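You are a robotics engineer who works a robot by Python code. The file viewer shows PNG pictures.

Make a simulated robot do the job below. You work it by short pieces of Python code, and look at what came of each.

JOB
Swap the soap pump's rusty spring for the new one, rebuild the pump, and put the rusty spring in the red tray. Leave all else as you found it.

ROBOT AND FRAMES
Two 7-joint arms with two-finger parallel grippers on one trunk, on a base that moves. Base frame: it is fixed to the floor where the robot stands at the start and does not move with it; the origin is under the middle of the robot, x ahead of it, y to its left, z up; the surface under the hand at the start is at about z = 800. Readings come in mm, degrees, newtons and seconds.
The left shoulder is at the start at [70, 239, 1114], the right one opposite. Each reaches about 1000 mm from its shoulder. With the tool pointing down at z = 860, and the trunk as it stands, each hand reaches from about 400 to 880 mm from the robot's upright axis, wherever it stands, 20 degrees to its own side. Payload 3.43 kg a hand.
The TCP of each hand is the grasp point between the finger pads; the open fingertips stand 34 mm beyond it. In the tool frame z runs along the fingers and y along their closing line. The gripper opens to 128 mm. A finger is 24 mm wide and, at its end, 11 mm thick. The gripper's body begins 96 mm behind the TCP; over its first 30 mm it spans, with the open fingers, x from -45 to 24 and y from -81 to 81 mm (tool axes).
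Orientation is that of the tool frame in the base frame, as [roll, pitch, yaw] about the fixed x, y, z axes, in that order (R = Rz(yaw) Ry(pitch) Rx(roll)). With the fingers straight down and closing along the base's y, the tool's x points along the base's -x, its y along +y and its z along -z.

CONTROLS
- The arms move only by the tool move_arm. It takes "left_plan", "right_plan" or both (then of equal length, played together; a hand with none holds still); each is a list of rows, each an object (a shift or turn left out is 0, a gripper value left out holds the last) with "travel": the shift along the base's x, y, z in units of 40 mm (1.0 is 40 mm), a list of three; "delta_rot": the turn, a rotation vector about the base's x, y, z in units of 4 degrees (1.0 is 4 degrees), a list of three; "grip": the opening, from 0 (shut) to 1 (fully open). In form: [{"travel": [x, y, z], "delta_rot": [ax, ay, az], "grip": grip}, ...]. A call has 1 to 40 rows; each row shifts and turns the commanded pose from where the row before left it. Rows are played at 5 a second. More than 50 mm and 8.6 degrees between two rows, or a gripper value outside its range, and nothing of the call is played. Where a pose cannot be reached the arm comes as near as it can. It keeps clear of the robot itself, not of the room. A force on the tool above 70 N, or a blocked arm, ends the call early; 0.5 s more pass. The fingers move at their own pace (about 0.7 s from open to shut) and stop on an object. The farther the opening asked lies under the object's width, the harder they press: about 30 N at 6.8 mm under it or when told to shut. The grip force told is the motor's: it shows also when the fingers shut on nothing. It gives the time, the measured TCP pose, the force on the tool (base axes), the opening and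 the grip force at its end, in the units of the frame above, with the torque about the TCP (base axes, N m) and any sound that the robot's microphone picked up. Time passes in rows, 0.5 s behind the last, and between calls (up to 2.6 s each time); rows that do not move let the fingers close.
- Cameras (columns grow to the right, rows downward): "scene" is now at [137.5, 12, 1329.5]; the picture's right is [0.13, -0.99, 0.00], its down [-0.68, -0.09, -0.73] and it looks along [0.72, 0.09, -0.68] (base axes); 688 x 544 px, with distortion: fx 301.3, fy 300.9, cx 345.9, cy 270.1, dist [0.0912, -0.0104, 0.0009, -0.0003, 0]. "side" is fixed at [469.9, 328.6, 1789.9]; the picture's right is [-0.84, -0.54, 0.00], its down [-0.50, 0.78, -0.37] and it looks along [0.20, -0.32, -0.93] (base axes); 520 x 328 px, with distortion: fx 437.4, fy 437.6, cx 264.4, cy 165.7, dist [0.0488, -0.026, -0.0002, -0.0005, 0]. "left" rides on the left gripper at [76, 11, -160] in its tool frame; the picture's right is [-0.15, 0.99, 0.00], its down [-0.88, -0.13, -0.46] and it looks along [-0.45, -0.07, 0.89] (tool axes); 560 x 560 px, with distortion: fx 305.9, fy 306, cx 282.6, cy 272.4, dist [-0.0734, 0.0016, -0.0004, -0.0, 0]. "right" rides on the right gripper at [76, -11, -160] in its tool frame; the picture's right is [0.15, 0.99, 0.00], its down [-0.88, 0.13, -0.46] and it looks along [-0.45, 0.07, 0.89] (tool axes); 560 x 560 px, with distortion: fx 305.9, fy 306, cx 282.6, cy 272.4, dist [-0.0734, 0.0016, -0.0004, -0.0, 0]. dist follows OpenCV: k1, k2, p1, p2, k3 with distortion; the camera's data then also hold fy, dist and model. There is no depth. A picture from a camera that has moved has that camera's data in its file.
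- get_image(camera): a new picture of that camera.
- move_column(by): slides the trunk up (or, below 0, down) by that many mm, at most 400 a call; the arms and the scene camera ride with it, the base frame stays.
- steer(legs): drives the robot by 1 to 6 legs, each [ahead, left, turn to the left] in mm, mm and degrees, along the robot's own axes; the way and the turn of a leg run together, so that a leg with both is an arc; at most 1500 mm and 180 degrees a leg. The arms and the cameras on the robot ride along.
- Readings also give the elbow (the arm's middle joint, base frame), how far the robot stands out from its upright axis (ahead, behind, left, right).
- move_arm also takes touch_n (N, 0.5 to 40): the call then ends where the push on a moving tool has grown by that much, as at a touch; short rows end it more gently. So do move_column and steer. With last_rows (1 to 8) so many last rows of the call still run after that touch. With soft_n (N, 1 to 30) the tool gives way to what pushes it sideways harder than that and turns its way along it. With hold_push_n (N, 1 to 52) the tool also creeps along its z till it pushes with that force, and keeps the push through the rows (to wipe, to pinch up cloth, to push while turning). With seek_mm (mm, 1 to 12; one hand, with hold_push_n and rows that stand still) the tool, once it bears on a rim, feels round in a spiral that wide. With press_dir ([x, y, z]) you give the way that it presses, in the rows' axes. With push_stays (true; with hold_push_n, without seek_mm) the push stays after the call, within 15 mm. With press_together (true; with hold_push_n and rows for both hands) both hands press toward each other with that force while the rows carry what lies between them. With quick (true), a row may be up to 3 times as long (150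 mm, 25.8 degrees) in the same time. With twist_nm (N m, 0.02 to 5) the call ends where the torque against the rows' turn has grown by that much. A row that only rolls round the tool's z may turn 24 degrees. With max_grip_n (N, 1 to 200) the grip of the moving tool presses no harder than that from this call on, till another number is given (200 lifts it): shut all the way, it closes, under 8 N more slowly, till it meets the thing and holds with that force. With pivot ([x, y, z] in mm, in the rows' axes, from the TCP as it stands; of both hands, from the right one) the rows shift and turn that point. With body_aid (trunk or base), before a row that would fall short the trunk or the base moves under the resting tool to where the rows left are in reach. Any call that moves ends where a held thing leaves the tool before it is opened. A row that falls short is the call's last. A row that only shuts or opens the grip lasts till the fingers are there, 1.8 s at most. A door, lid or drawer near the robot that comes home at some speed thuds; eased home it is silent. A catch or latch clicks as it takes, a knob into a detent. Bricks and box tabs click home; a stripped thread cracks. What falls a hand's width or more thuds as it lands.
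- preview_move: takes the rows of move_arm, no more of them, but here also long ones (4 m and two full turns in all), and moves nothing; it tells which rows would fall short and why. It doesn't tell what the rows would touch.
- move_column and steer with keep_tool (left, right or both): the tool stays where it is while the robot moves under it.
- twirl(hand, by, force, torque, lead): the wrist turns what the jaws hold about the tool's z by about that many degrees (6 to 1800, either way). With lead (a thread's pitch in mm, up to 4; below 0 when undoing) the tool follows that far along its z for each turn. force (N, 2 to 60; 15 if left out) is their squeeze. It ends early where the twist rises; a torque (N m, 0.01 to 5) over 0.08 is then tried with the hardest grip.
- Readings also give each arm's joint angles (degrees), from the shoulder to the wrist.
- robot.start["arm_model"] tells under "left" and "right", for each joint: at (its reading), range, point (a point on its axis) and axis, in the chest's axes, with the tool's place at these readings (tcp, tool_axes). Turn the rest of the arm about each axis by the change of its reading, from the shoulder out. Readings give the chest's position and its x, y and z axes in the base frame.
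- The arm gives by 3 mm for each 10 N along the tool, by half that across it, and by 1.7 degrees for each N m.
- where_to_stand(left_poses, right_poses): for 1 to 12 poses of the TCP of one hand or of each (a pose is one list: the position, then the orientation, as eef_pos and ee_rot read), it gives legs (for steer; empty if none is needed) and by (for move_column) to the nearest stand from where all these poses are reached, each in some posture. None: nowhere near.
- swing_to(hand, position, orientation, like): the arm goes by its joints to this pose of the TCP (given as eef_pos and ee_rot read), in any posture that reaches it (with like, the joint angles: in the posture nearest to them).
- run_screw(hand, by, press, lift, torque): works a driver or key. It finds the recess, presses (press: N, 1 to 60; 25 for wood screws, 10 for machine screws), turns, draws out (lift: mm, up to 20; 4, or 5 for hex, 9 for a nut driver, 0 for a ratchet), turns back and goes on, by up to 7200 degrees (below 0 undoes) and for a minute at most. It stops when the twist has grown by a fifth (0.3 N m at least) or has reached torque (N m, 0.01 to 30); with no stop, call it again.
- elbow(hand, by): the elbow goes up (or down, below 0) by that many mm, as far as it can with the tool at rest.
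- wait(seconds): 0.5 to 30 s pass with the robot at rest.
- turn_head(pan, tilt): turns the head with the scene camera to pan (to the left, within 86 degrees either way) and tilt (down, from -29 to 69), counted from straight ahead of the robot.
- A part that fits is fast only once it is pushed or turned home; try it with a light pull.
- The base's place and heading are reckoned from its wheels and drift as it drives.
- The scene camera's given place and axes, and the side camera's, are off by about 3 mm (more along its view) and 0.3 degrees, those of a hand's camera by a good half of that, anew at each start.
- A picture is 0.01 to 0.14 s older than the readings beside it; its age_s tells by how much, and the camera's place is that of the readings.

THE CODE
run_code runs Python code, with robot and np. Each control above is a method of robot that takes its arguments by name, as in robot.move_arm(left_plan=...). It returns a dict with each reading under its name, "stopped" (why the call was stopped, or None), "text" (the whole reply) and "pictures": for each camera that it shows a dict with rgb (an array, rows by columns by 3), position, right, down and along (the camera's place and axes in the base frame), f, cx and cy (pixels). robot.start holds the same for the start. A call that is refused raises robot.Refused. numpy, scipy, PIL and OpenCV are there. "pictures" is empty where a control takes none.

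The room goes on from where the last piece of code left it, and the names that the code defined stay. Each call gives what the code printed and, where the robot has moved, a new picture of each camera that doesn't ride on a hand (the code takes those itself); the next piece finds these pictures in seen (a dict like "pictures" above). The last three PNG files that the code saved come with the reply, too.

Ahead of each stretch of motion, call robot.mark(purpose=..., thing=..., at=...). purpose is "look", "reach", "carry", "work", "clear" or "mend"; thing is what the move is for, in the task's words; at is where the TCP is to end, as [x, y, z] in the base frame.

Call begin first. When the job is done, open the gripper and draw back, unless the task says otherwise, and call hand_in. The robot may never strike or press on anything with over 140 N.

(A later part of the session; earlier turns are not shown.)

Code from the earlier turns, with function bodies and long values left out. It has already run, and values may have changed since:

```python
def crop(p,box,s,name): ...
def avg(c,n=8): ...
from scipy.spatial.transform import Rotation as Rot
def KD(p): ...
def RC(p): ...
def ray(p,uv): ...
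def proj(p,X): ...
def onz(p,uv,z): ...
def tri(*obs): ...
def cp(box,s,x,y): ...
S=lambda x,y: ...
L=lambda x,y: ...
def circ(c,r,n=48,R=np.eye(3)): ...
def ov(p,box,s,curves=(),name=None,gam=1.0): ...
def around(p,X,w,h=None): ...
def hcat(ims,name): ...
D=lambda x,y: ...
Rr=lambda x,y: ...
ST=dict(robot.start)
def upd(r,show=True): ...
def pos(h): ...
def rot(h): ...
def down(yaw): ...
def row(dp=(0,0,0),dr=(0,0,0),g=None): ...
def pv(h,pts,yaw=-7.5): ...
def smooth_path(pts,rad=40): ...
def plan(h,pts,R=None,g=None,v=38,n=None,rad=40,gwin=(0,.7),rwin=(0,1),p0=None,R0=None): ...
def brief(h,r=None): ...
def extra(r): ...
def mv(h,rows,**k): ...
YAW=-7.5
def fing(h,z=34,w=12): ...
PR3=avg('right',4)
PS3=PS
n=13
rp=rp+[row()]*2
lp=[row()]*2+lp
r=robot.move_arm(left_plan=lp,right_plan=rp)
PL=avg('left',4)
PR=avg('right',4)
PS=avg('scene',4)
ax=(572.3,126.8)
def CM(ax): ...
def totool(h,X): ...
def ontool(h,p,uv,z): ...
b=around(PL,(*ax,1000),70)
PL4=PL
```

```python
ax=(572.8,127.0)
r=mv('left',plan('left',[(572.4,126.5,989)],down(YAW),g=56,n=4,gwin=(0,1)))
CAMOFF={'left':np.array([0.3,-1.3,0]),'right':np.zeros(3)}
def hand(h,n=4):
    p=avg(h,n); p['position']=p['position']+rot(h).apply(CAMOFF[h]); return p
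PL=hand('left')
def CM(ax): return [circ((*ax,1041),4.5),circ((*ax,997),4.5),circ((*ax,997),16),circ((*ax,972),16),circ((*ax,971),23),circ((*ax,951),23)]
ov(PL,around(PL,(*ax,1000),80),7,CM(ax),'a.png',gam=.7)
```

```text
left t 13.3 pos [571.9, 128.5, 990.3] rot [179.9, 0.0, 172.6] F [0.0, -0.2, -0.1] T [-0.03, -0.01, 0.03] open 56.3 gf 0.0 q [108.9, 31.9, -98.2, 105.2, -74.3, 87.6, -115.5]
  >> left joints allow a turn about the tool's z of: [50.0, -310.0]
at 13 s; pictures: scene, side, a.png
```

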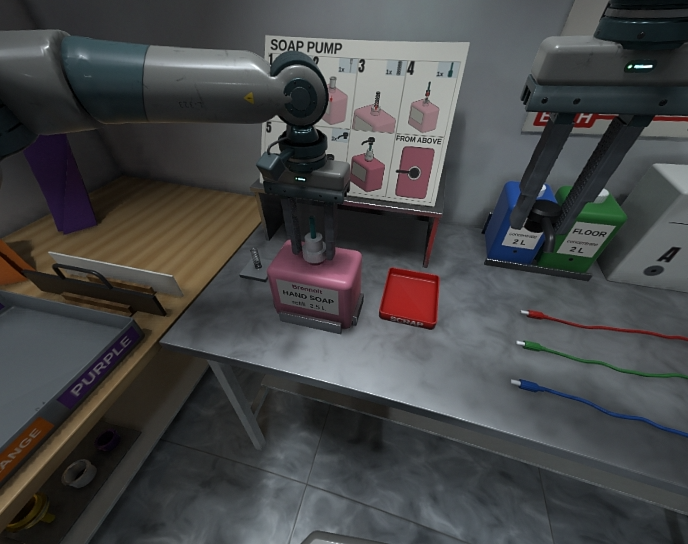

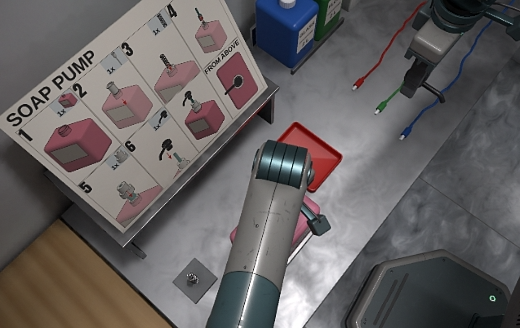

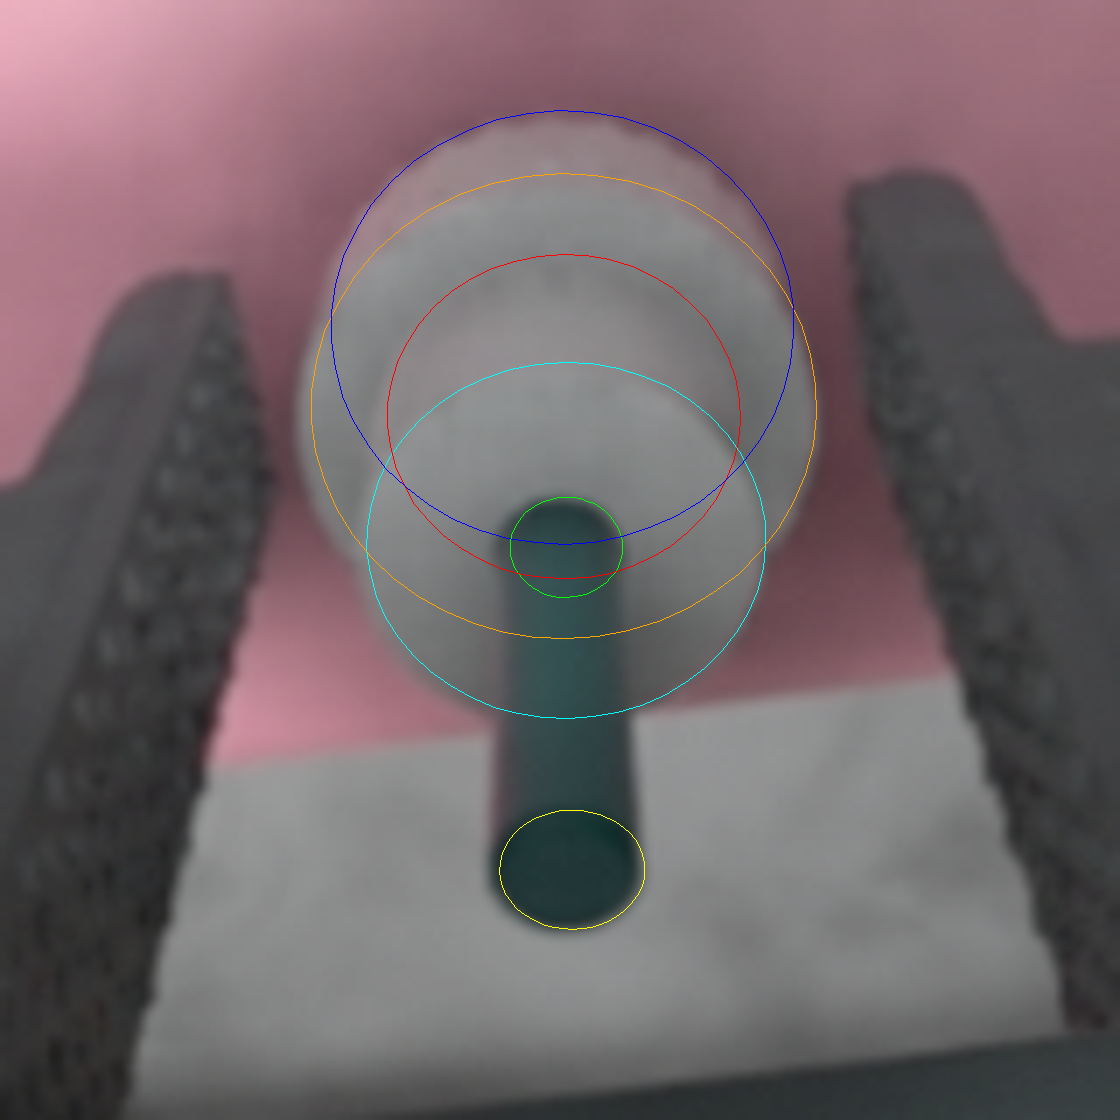

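```python
r=mv('left',[row((0.8,-1.8,-1),g=50),row(g=0)])
COL_POSE=(pos('left'),rot('left')); PLc=hand('left')
F=np.array(ST['left_contact_force'])
if np.linalg.norm(F)<6:
    robot.mark(purpose='work',thing='pump collar',at=[573,127,998])
    r=robot.twirl(hand='left',by=-900,force=25,torque=1.2,lead=-3); upd(r,False); brief('left'); extra(r)
PL=hand('left');PS=avg('scene',4);PR=hand('right')
hcat([ov(PL,around(PL,(*ax,1000),80),5,gam=.7),ov(PS,(260,170,370,340),5,gam=.6),ov(PR,(440,230,560,350),5,gam=.7)],'a.png')
```

```text
left t 14.6 pos [572.6, 127.0, 989.2] rot [180.0, -0.1, 172.4] F [2.7, 0.6, 0.2] T [0.27, 0.02, 0.05] open 46.1 gf 30.4 q [108.8, 31.7, -98.2, 105.0, -74.4, 87.7, -115.7]
  >> left joints allow a turn about the tool's z of: [50.0, -310.0]
left t 37.1 pos [575.4, 125.5, 997.6] rot [-179.9, 0.3, 101.6] F [-0.4, 1.1, -0.5] T [0.02, 0.05, 0.02] open 45.9 gf 23.1 q [114.1, 30.7, -104.5, 103.9, -70.4, 83.3, 171.1]
  >> fingers rolled: -650.0
  >> strokes: 4
  >> stopped: it has come off its thread and is still held
at 37 s; pictures: scene, side, a.png
```

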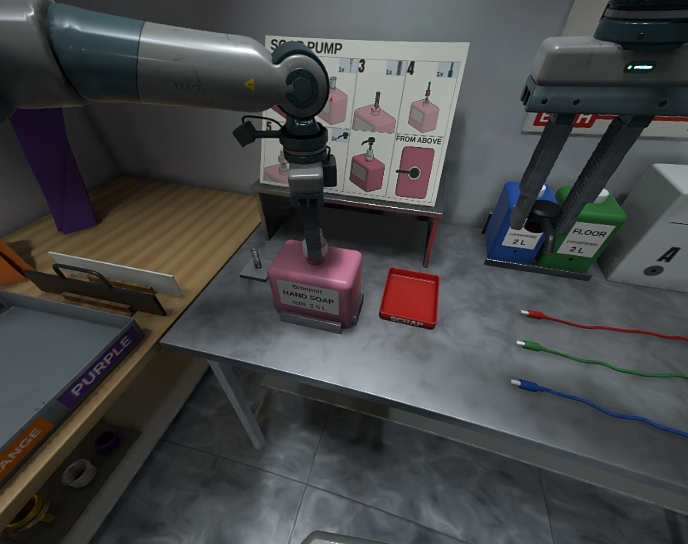

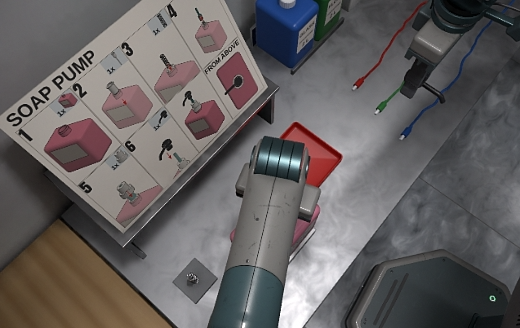

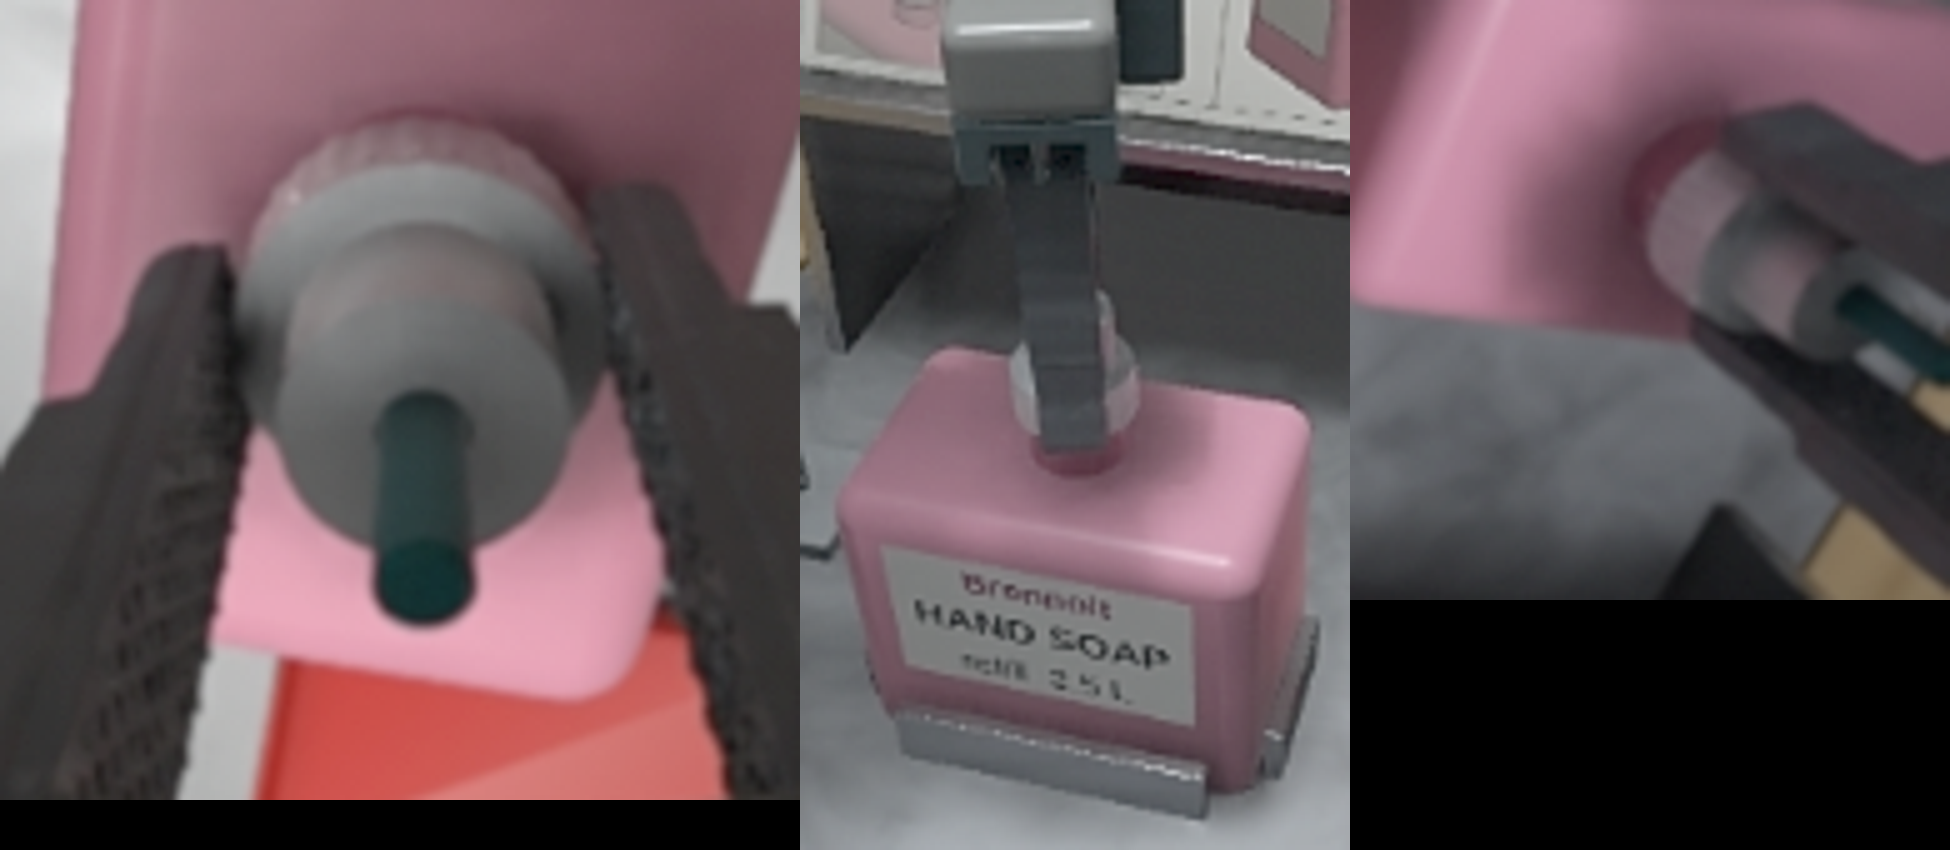

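```python
OFF_POSE=(pos('left'),rot('left')); PL5=PL;PS5=PS;PR5=PR
b=around(PL,(*ax,1000),80)
for name,q,zs in [('hole',(423,428),(-8,-10,-12)),('stem top',(424,585),(-45,-48,-52))]:
    for z in zs: print(name,ontool('left',PL,cp(b,5,*q),z))
def TC(h,z,r,xy=(0,0)): return pos(h)+rot(h).apply(circ((*xy,z),r))
Cc=[TC('left',-8,4.5),TC('left',-8,16),TC('left',17,16),TC('left',17,23),TC('left',38,23)]
hcat([ov(PL,(210,190,370,350),6,Cc,gam=.7),ov(PLc,(210,190,370,350),6,gam=.7)],'a.png')
def rect(c,w,l,z,yaw=YAW): return np.array([*c,z])+Rot.from_euler('z',yaw,degrees=True).apply([[w,l,0],[w,-l,0],[-w,-l,0],[-w,l,0],[w,l,0]])
B=[rect(ax,50,90,932),circ((*ax,945),18)]
hcat([ov(PR,(380,190,560,370),5,Cc+B,gam=.7),ov(PL,(0,0,560,560),1.7,B,gam=.7)],'b.png')
```

```text
hole [ 1.59  0.05 -8.  ]
hole [  2.56   0.18 -10.  ]
hole [  3.54   0.32 -12.  ]
stem top [  4.15   0.4  -45.  ]
stem top [  6.01   0.66 -48.  ]
stem top [  8.5   1.  -52. ]
at 37 s; pictures: a.png, b.png
```

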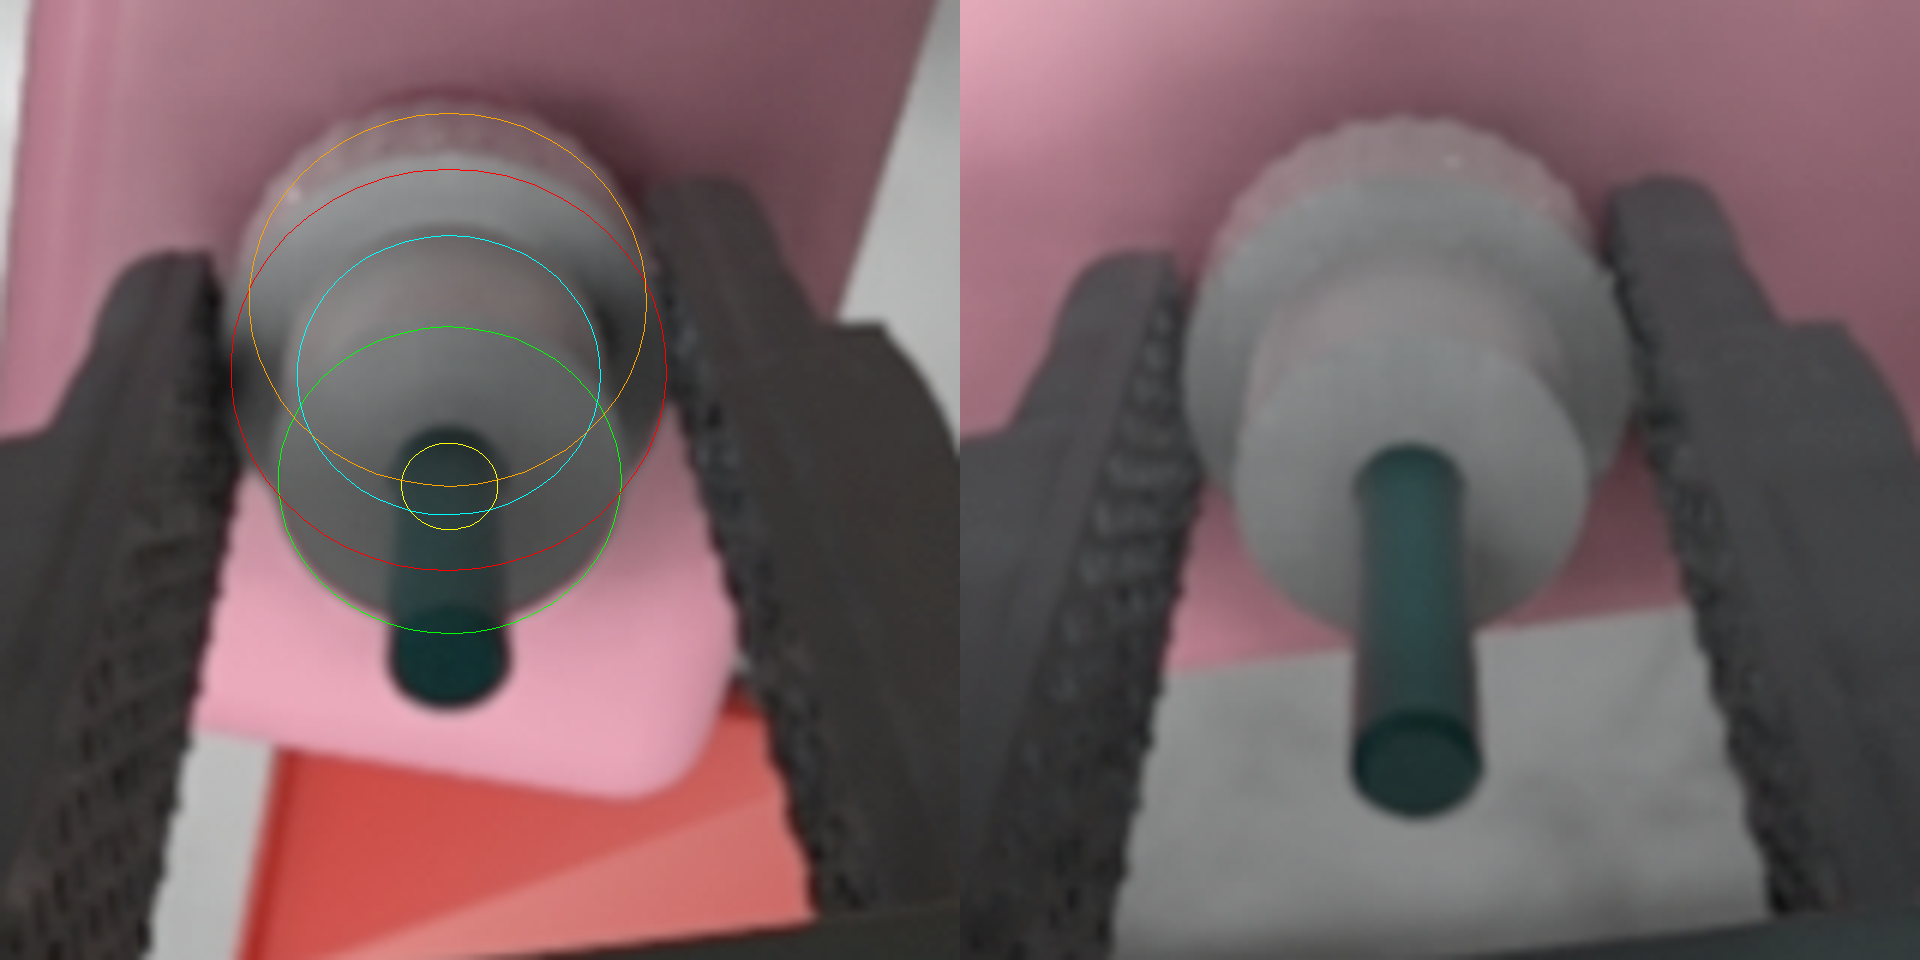

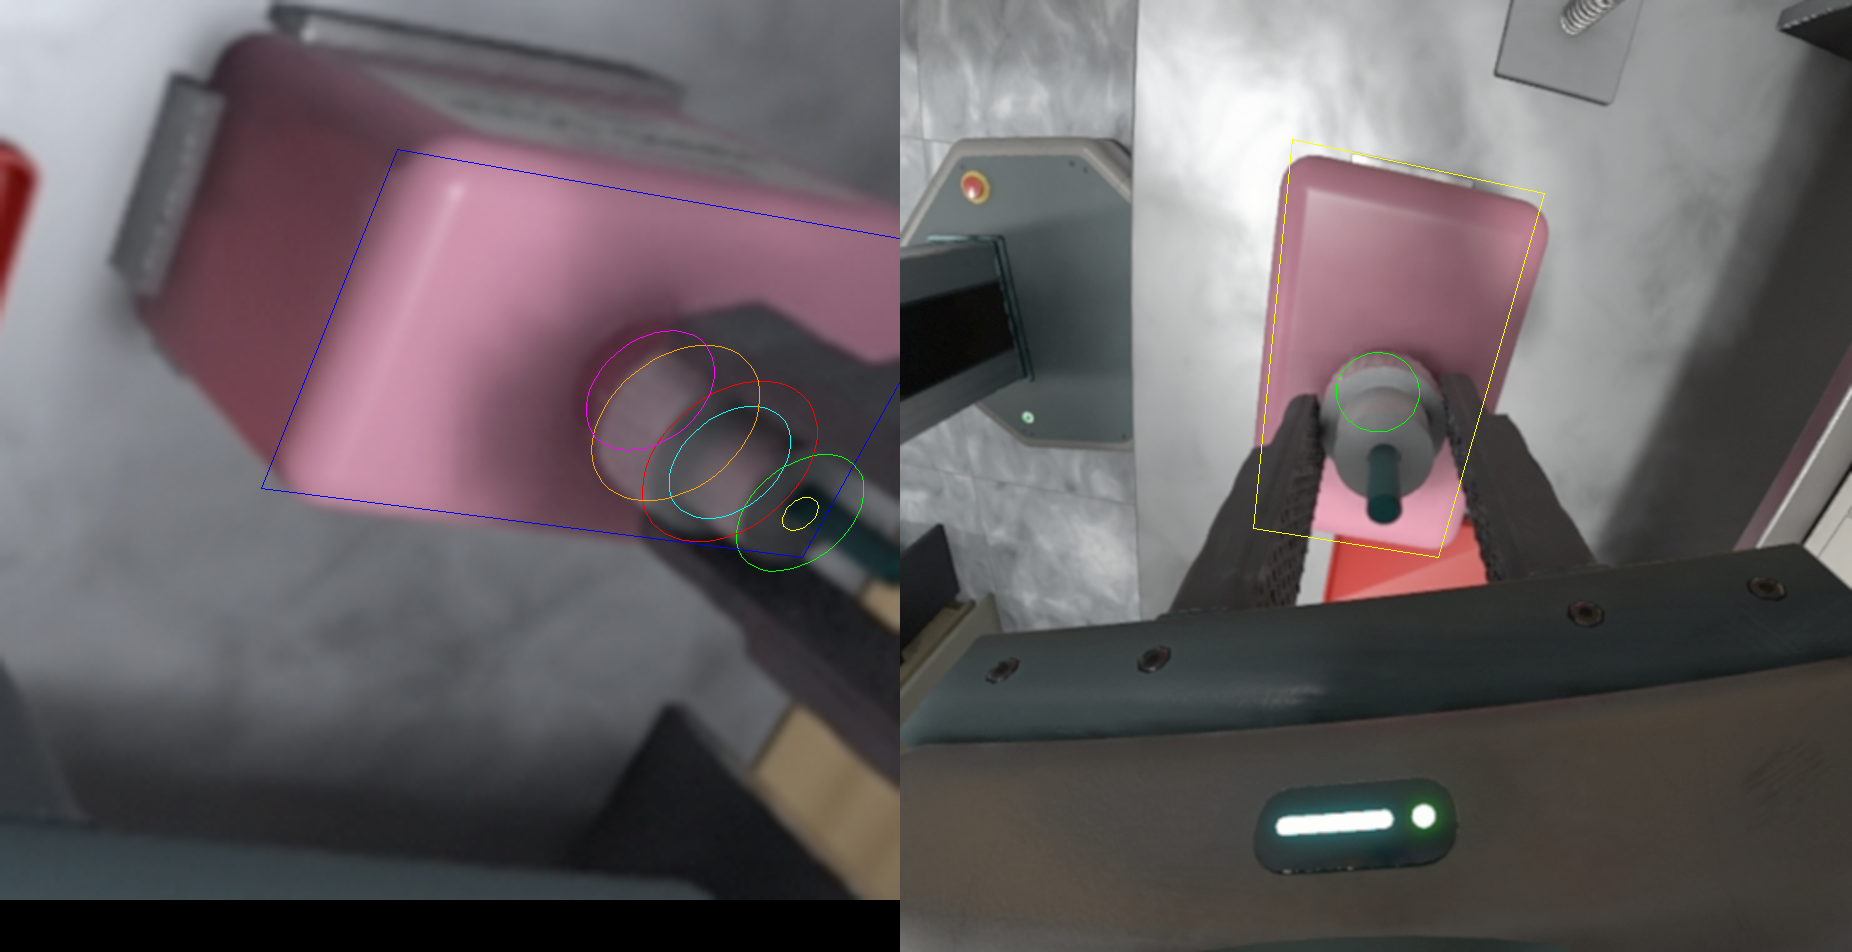

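```python
robot.mark(purpose='carry',thing='pump collar',at=[505,315,841])
r=mv('left',[row((0,0,d)) for d in (3,6,9,12,15,20,20,15,5)])
PL=hand('left');PS=avg('scene',4);PR=hand('right')
hcat([ov(PL,(190,150,390,350),4,gam=.7),ov(PS,(260,150,370,340),5,gam=.6),ov(PR,(440,230,560,350),5,gam=.7)],'a.png')
```

```text
left t 39.4 pos [575.8, 125.2, 1105.3] rot [-179.8, 0.2, 101.6] F [1.1, -0.6, -0.8] T [-0.01, 0.04, 0.0] open 45.9 gf 30.1 q [121.2, 29.3, -99.9, 96.5, -62.5, 92.6, 167.1]
  >> left joints allow a turn about the tool's z of: [340.0, -30.0]
at 39 s; pictures: scene, side, a.png
```

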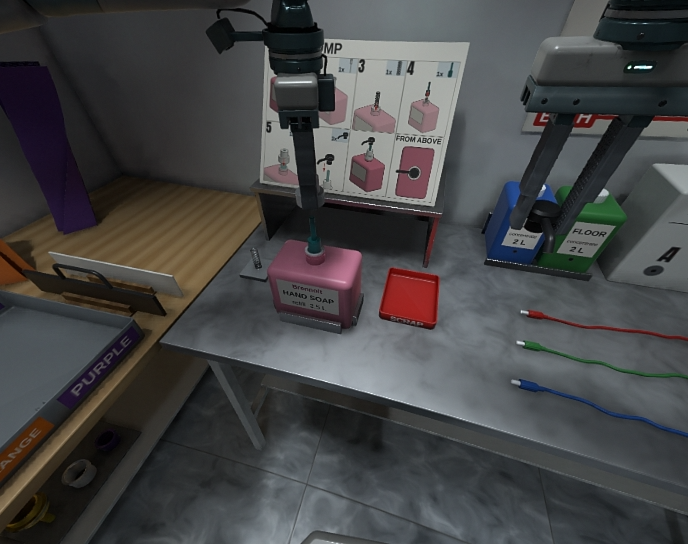

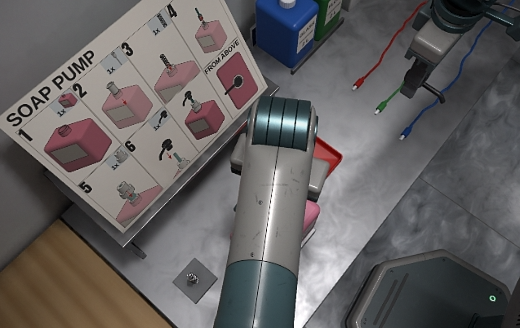

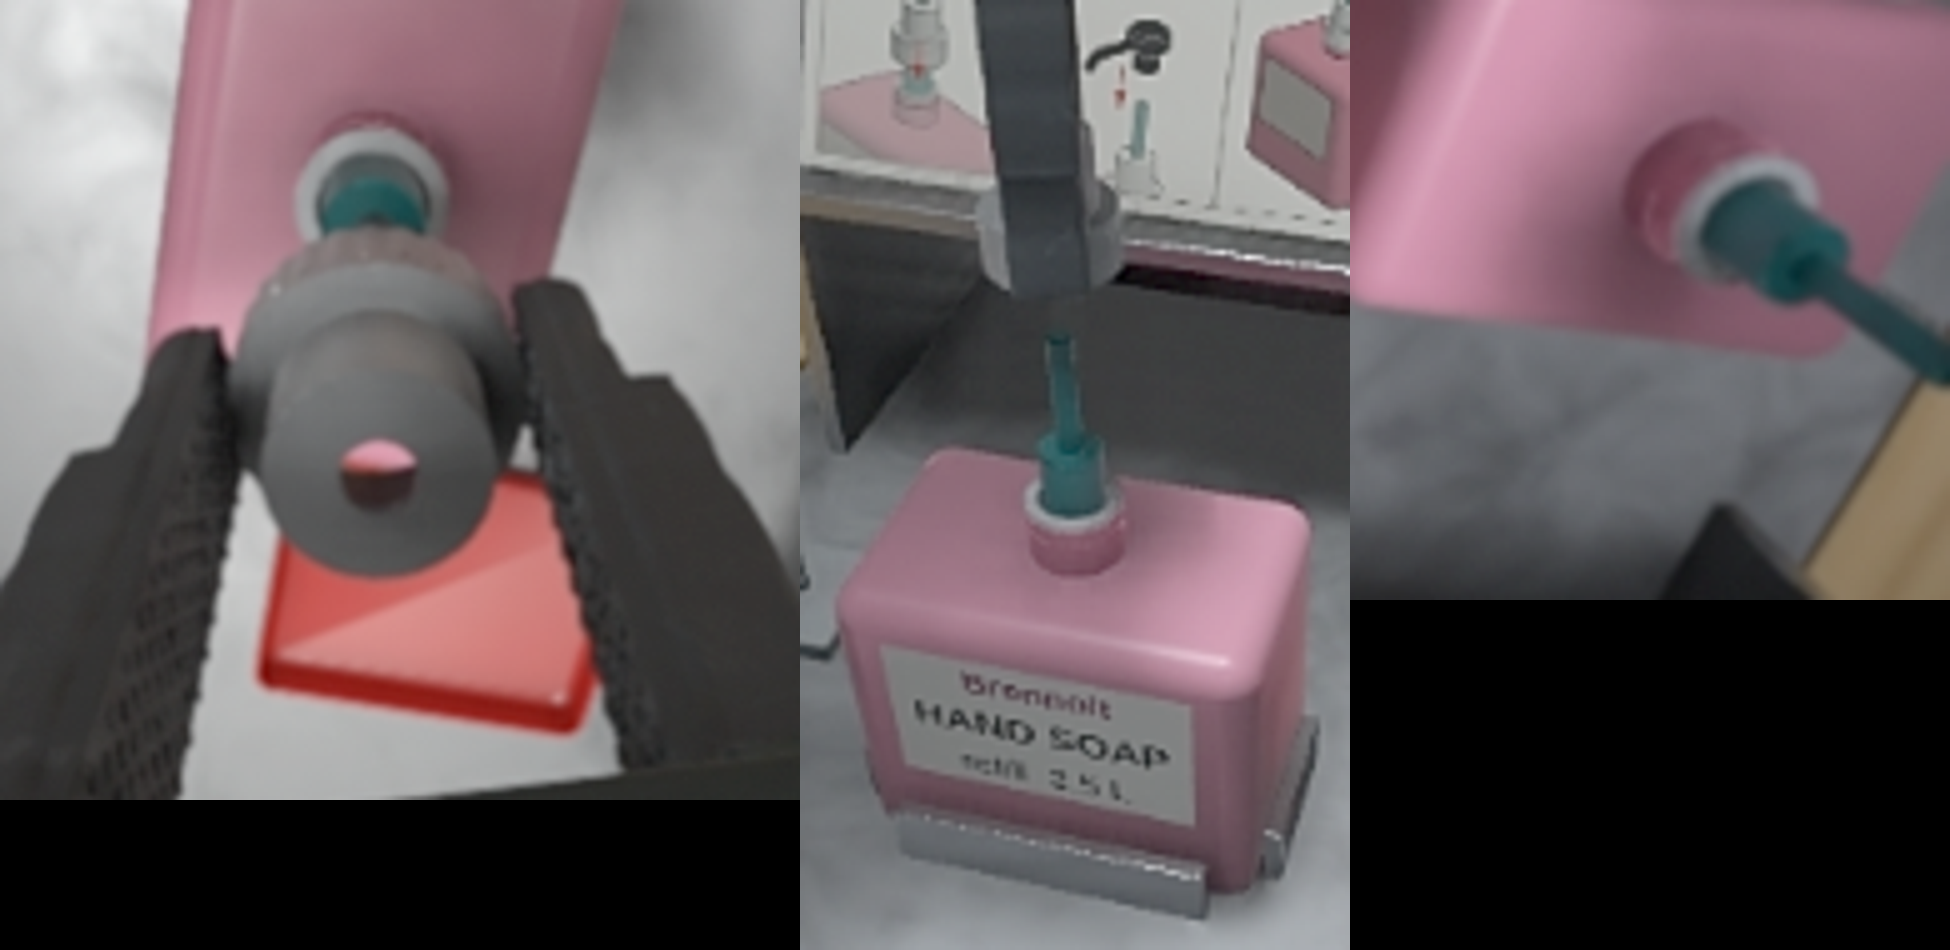

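```python
PL6,PS6,PR6=PL,PS,PR; LIFT_POSE=(pos('left'),rot('left'))
def with_turn(rows,deg,win=(0,1)):
    n=len(rows); t=(np.arange(n)+.5)/n; t=(t-win[0])/(win[1]-win[0]); w=np.clip(np.minimum(t,1-t)/.2,0,1); w/=w.sum()
    for r,k in zip(rows,w): r['delta_rot'][2]+=float(deg*k/4)
    return rows
rows=with_turn(plan('left',[(505,315,1100),(505,315,853)],n=17,rad=130),-199,(0,.9))
print(max(abs(r['delta_rot'][2])*4 for r in rows))
t=robot.preview_move(left_plan=rows)['text'];print(t)
if 'every row' in t:
    r=mv('left',rows,quick=True)
    r=mv('left',[row((0,0,-3))]*2+[row((0,0,-2))]*8,touch_n=3)
PL=hand('left');PS=avg('scene',4)
hcat([ov(PL,(0,0,560,560),1.7,gam=.8),ov(PS,around(PS,pos('left'),70),6,gam=.6)],'a.png')
```

```text
16.264423076923077
every row is in reach
left t 43.3 pos [504.3, 316.3, 851.6] rot [179.8, 0.4, -97.2] F [-0.2, -0.2, 0.4] T [-0.02, 0.0, -0.02] open 45.9 gf 29.6 q [89.1, 60.0, -92.7, 121.5, -92.6, 87.6, -35.6]
  >> left joints allow a turn about the tool's z of: [130.0, -200.0]
left t 45.4 pos [504.2, 316.4, 838.0] rot [179.9, 0.3, -97.3] F [0.0, 0.1, 0.0] T [0.01, 0.0, -0.01] open 45.9 gf 29.5 q [87.6, 60.0, -93.1, 121.3, -94.0, 86.5, -35.8]
  >> left joints allow a turn about the tool's z of: [130.0, -200.0]
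  >> stopped in row 8 (left hand): the force on the tool changed by as much as was asked; the commanded pose now lies on the row's line, as far along as the tool got
at 45 s; pictures: scene, side, a.png
```

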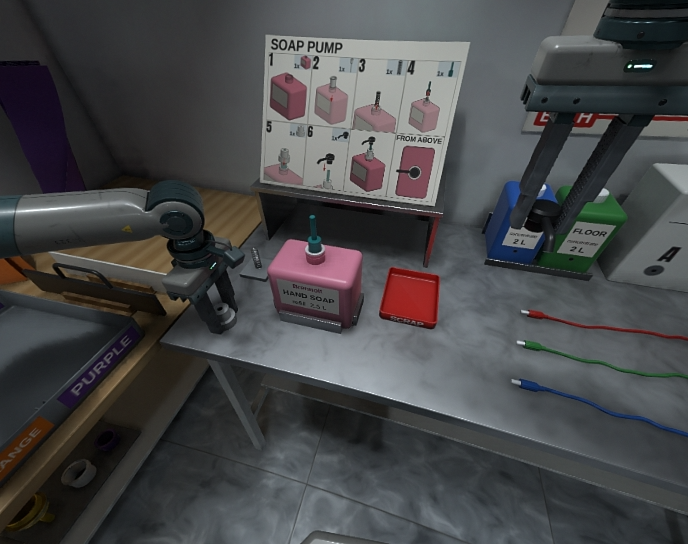

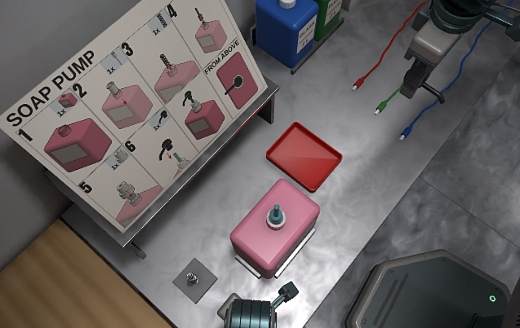

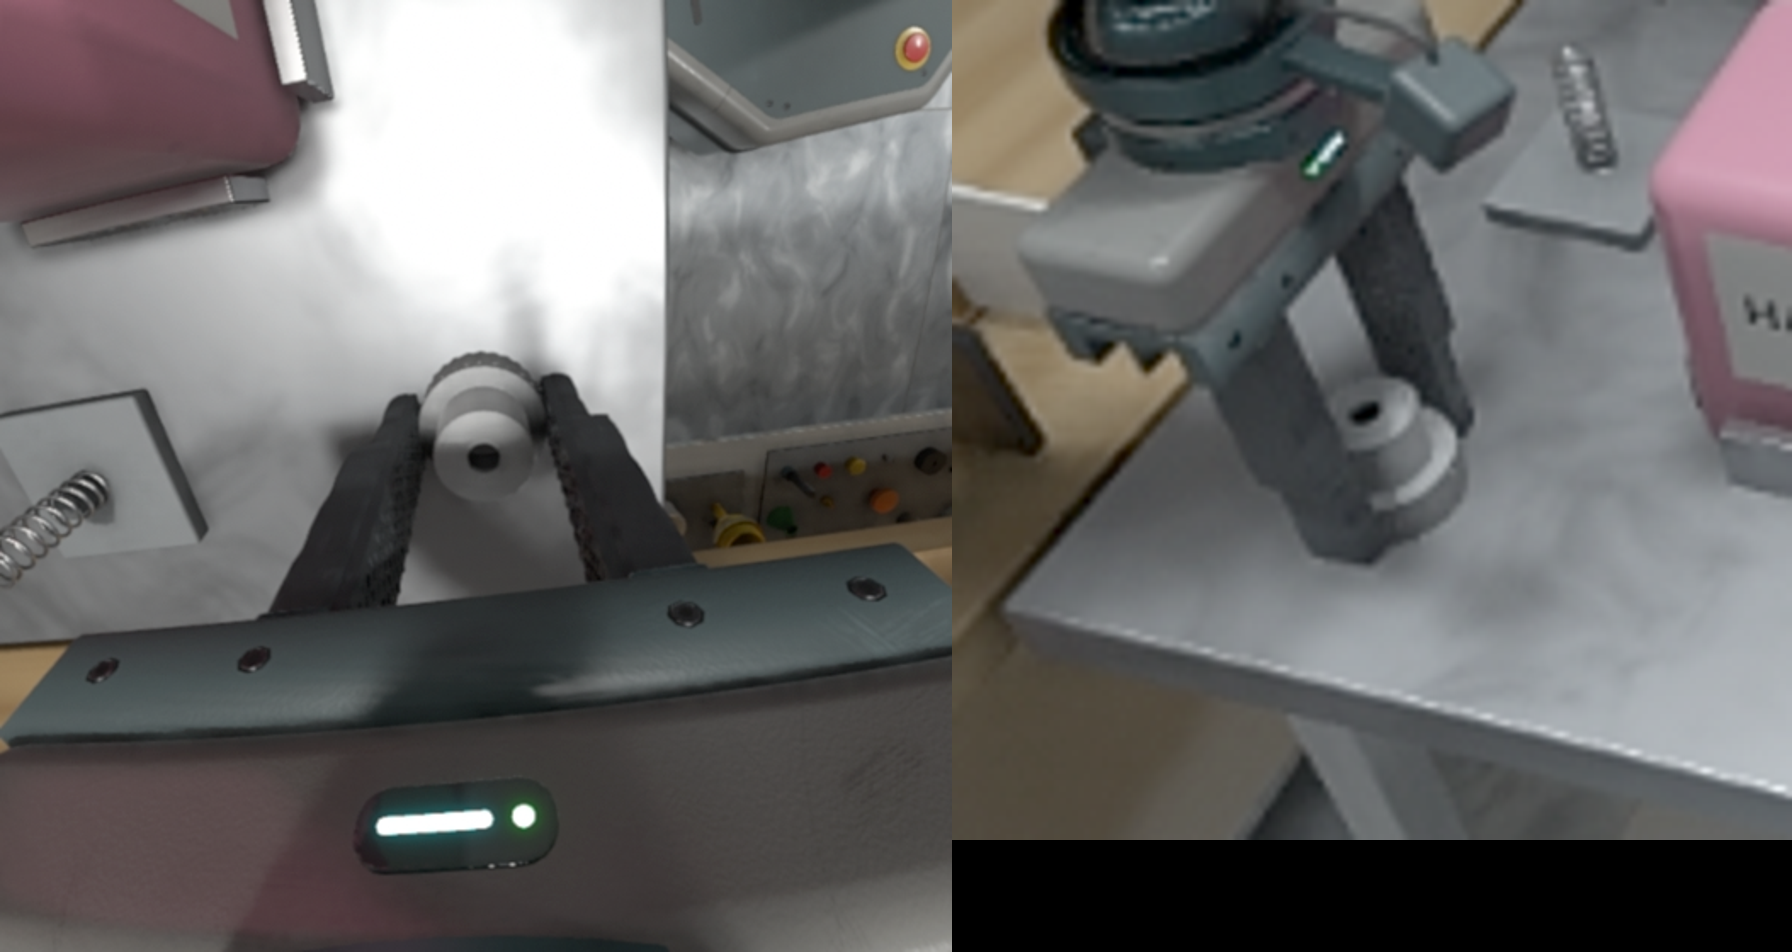

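```python
COL_PARK=(pos('left'),rot('left')); PL7=PL
PR=hand('right');PD=avg('side',4);PS=avg('scene',6); PR7,PD7,PS7=PR,PD,PS
ax=(574.5,126.5)
def PM(ax): return [circ((*ax,1040),4.5),circ((*ax,993),4.5),circ((*ax,993),11.5),circ((*ax,969),11.5),circ((*ax,969),18),circ((*ax,945),17.5)]
hcat([ov(PS,around(PS,(*ax,995),20,35),12,PM(ax),gam=.7),ov(PR,(480,240,560,320),9,PM(ax),gam=.7),ov(PD,around(PD,(*ax,995),20,25),12,PM(ax),gam=.7)],'a.png')
hcat([ov(PL6,around(PL6,(*ax,995),40),10,PM(ax),gam=.7),ov(PL7,(0,220,130,360),6,[circ((665.5,300,808),8.5),circ((665.5,300,874),8.5)],gam=.8)],'b.png')
```

```text
at 45 s; pictures: a.png, b.png
```

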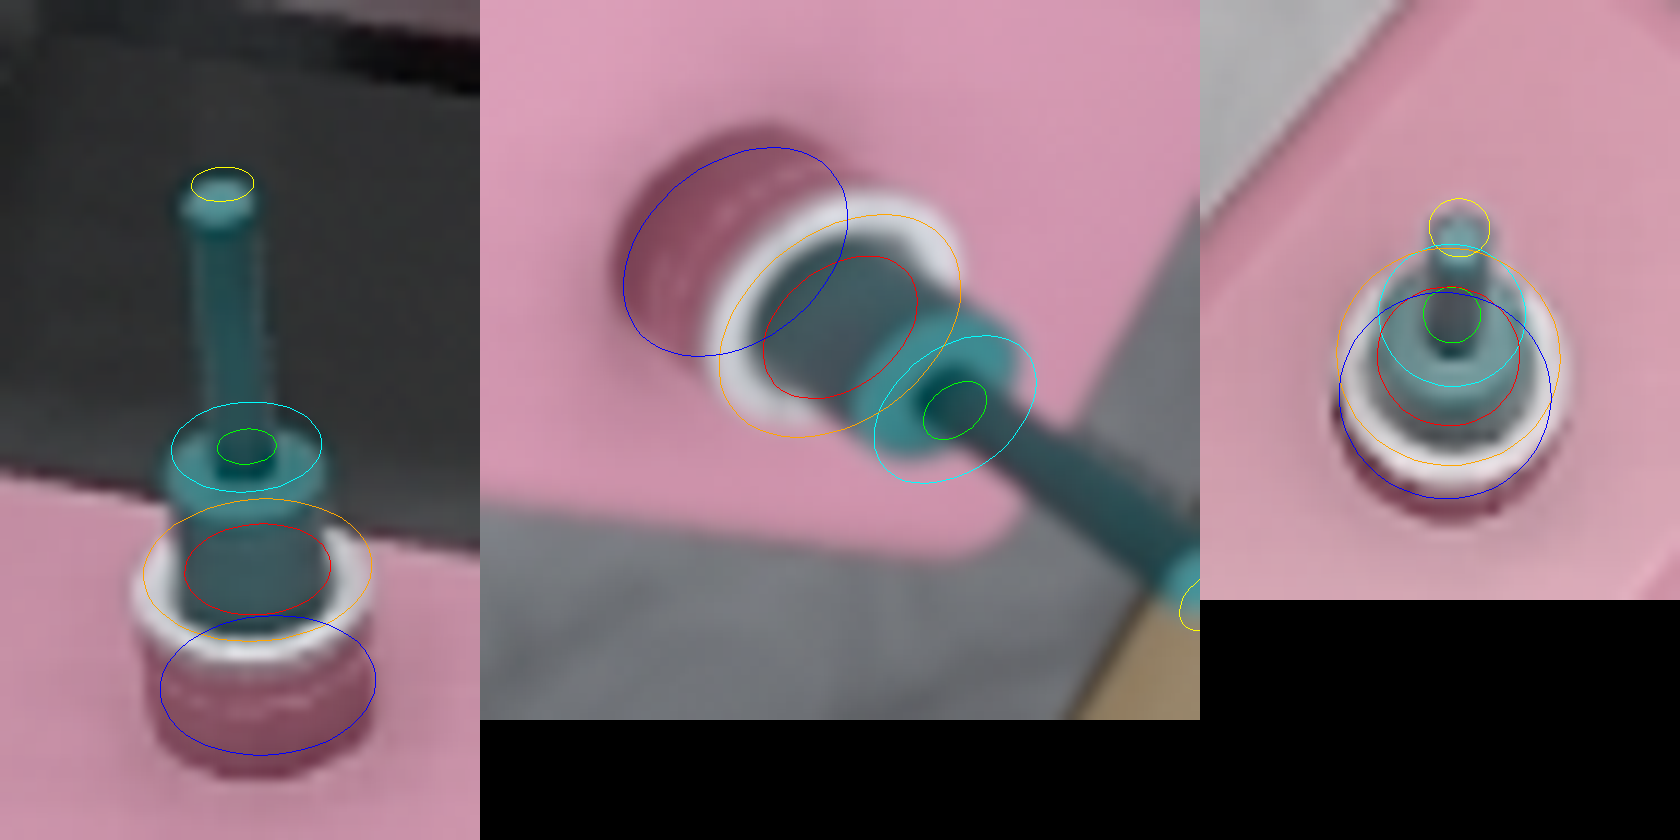

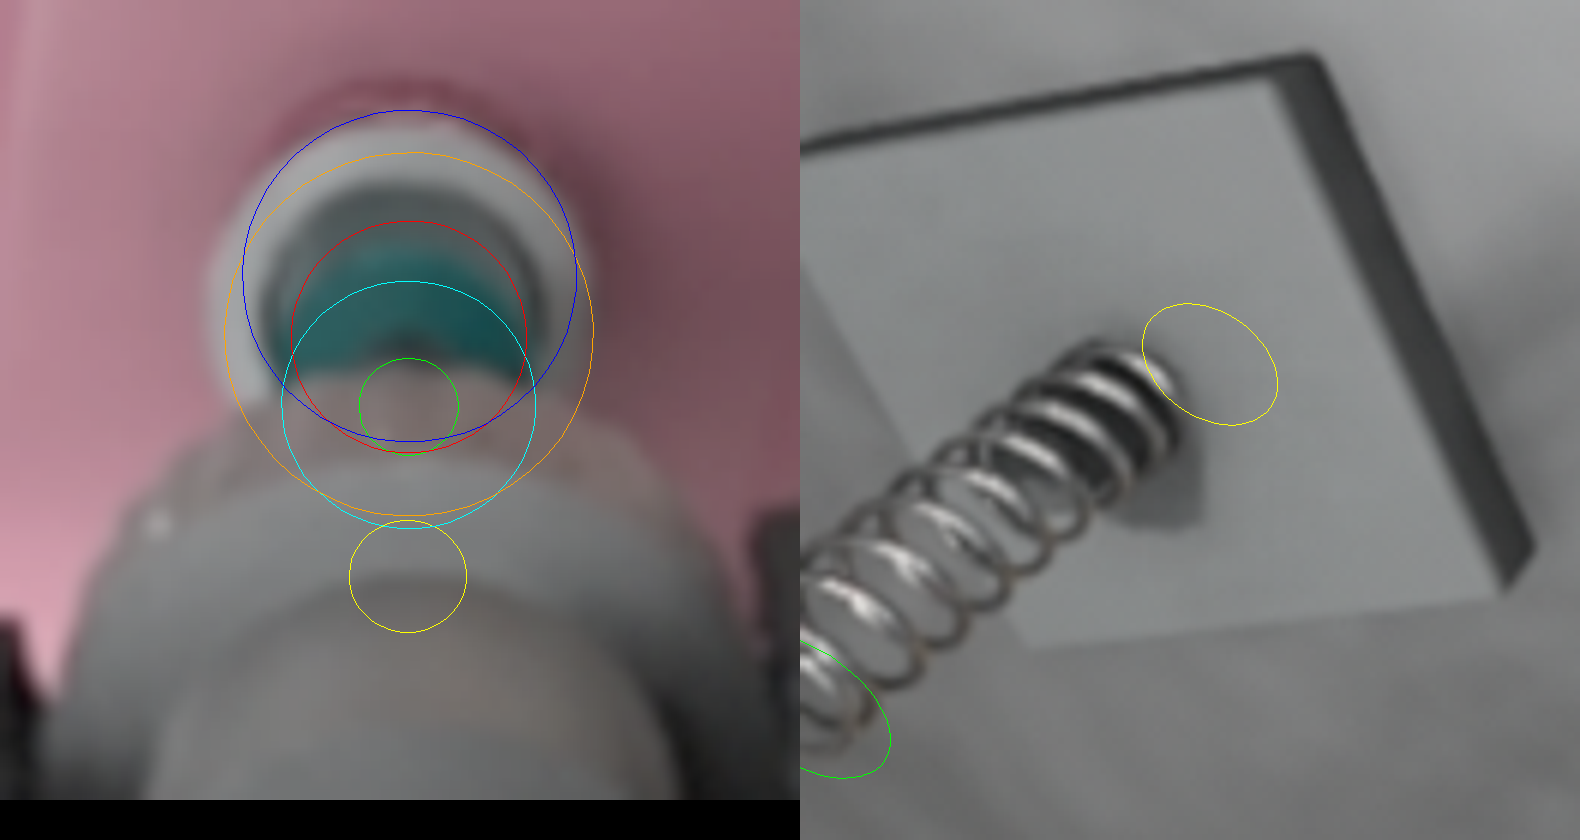

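```python
bS=around(PS,(*ax,995),20,35);bD=around(PD,(*ax,995),20,25);bL=around(PL6,(*ax,995),40)
s=lambda x,y:(PS,cp(bS,12,x,y)); rr=lambda x,y:(PR,cp((480,240),9,x-480,y)); d=lambda x,y:(PD,cp(bD,12,x-1200,y)); l6=lambda x,y:(PL6,cp(bL,10,x,y))
print('flange',tri(s(253,586),rr(833,304),d(1453,370),l6(404,320)))
print('shoulder',tri(s(245,470),rr(938,382),d(1452,328),l6(404,372)))
print('top',tri(s(219,203),rr(1202,582),d(1459,240)))
l7=lambda x,y:(PL7,cp((0,220),6,x-800,y)); l4=lambda x,y:(PL4,cp((395,185),10,x-1080,y))
print('plate c1',tri(l7(1270,80),l4(1205,170),L(1022,337)))
print('plate c2',tri(l7(1503,594),l4(1733,108),L(1218,335)))
print('plate c3',tri(l7(1030,652),L(1220,515)))
print('plate c4',tri(l4(1188,664),L(1025,517)))
print('spring base',tri(l7(1118,398),l4(1470,400),L(1120,428)))
print('spring top',tri(l4(1675,550),L(1118,495),S(152,472)))
```

```text
flange (array([573.31, 127.35, 965.61]), [0.6, 0.9, 0.2, 0.6])
shoulder (array([573.86, 127.48, 987.98]), [0.8, 0.9, 0.4, 0.8])
top (array([ 574.03,  127.24, 1036.93]), [0.1, 0.1, 0.1])
plate c1 (array([627.95, 270.73, 817.67]), [2.5, 0.5, 2.3])
plate c2 (array([638.  , 337.87, 816.43]), [2.4, 0.6, 2.3])
plate c3 (array([706.07, 329.73, 816.18]), [2.9, 2.9])
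plate c4 (array([694.1 , 262.06, 818.5 ]), [0.4, 0.4])
spring base (array([664.91, 299.26, 821.95]), [3.1, 1.2, 2.7])
spring top (array([665.46, 300.26, 874.32]), [0.6, 0.6, 0.2])
at 45 s; pictures: none, as the robot has not moved
```

```python
robot.mark(purpose='clear',thing='pump collar',at=[504,316,900])
r=mv('left',[row(g=60)])
PL8=hand('left')
robot.mark(purpose='reach',thing='pump piston',at=[573.5,127,1036])
rows=plan('left',[(504,316,1105),(573.5,127,1110),(573.5,127,1038)],down(YAW),g=34,n=19,rad=[150,40],gwin=(.3,.7),rwin=(.12,.9))
print(max(np.linalg.norm(r['delta_rot'])*4 for r in rows),max(np.linalg.norm(r['travel'])*40 for r in rows))
r=mv('left',rows)
PL=hand('left');PS=avg('scene',4);PR=hand('right')
ax=(573.5,127.2)
def PM(ax): return [circ((*ax,1038),4.5),circ((*ax,988),4.5),circ((*ax,988),12),circ((*ax,966),13),circ((*ax,966),19.5),circ((*ax,942),19)]
hcat([ov(PL,around(PL,(*ax,1000),60),8,PM(ax),gam=.7),ov(PS,around(PS,(*ax,1000),40),10,gam=.6)],'a.png')
```

```text
left t 46.9 pos [504.1, 315.9, 837.9] rot [179.9, 0.3, -97.3] F [-0.7, -0.2, 0.6] T [0.0, 0.05, 0.0] open 59.9 gf 0.2 q [87.5, 59.9, -93.1, 121.3, -94.0, 86.5, -35.7]
  >> left joints allow a turn about the tool's z of: [130.0, -200.0]
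8.107735999434757 33.687168364054415
left t 51.3 pos [575.2, 126.5, 1038.9] rot [-179.8, 0.2, 172.9] F [0.6, 0.0, -0.7] T [-0.01, -0.03, 0.0] open 35.0 gf 0.0 q [106.3, 31.2, -87.3, 101.9, -74.1, 97.6, -115.0]
  >> left joints allow a turn about the tool's z of: [60.0, -310.0]
at 51 s; pictures: scene, side, a.png
```

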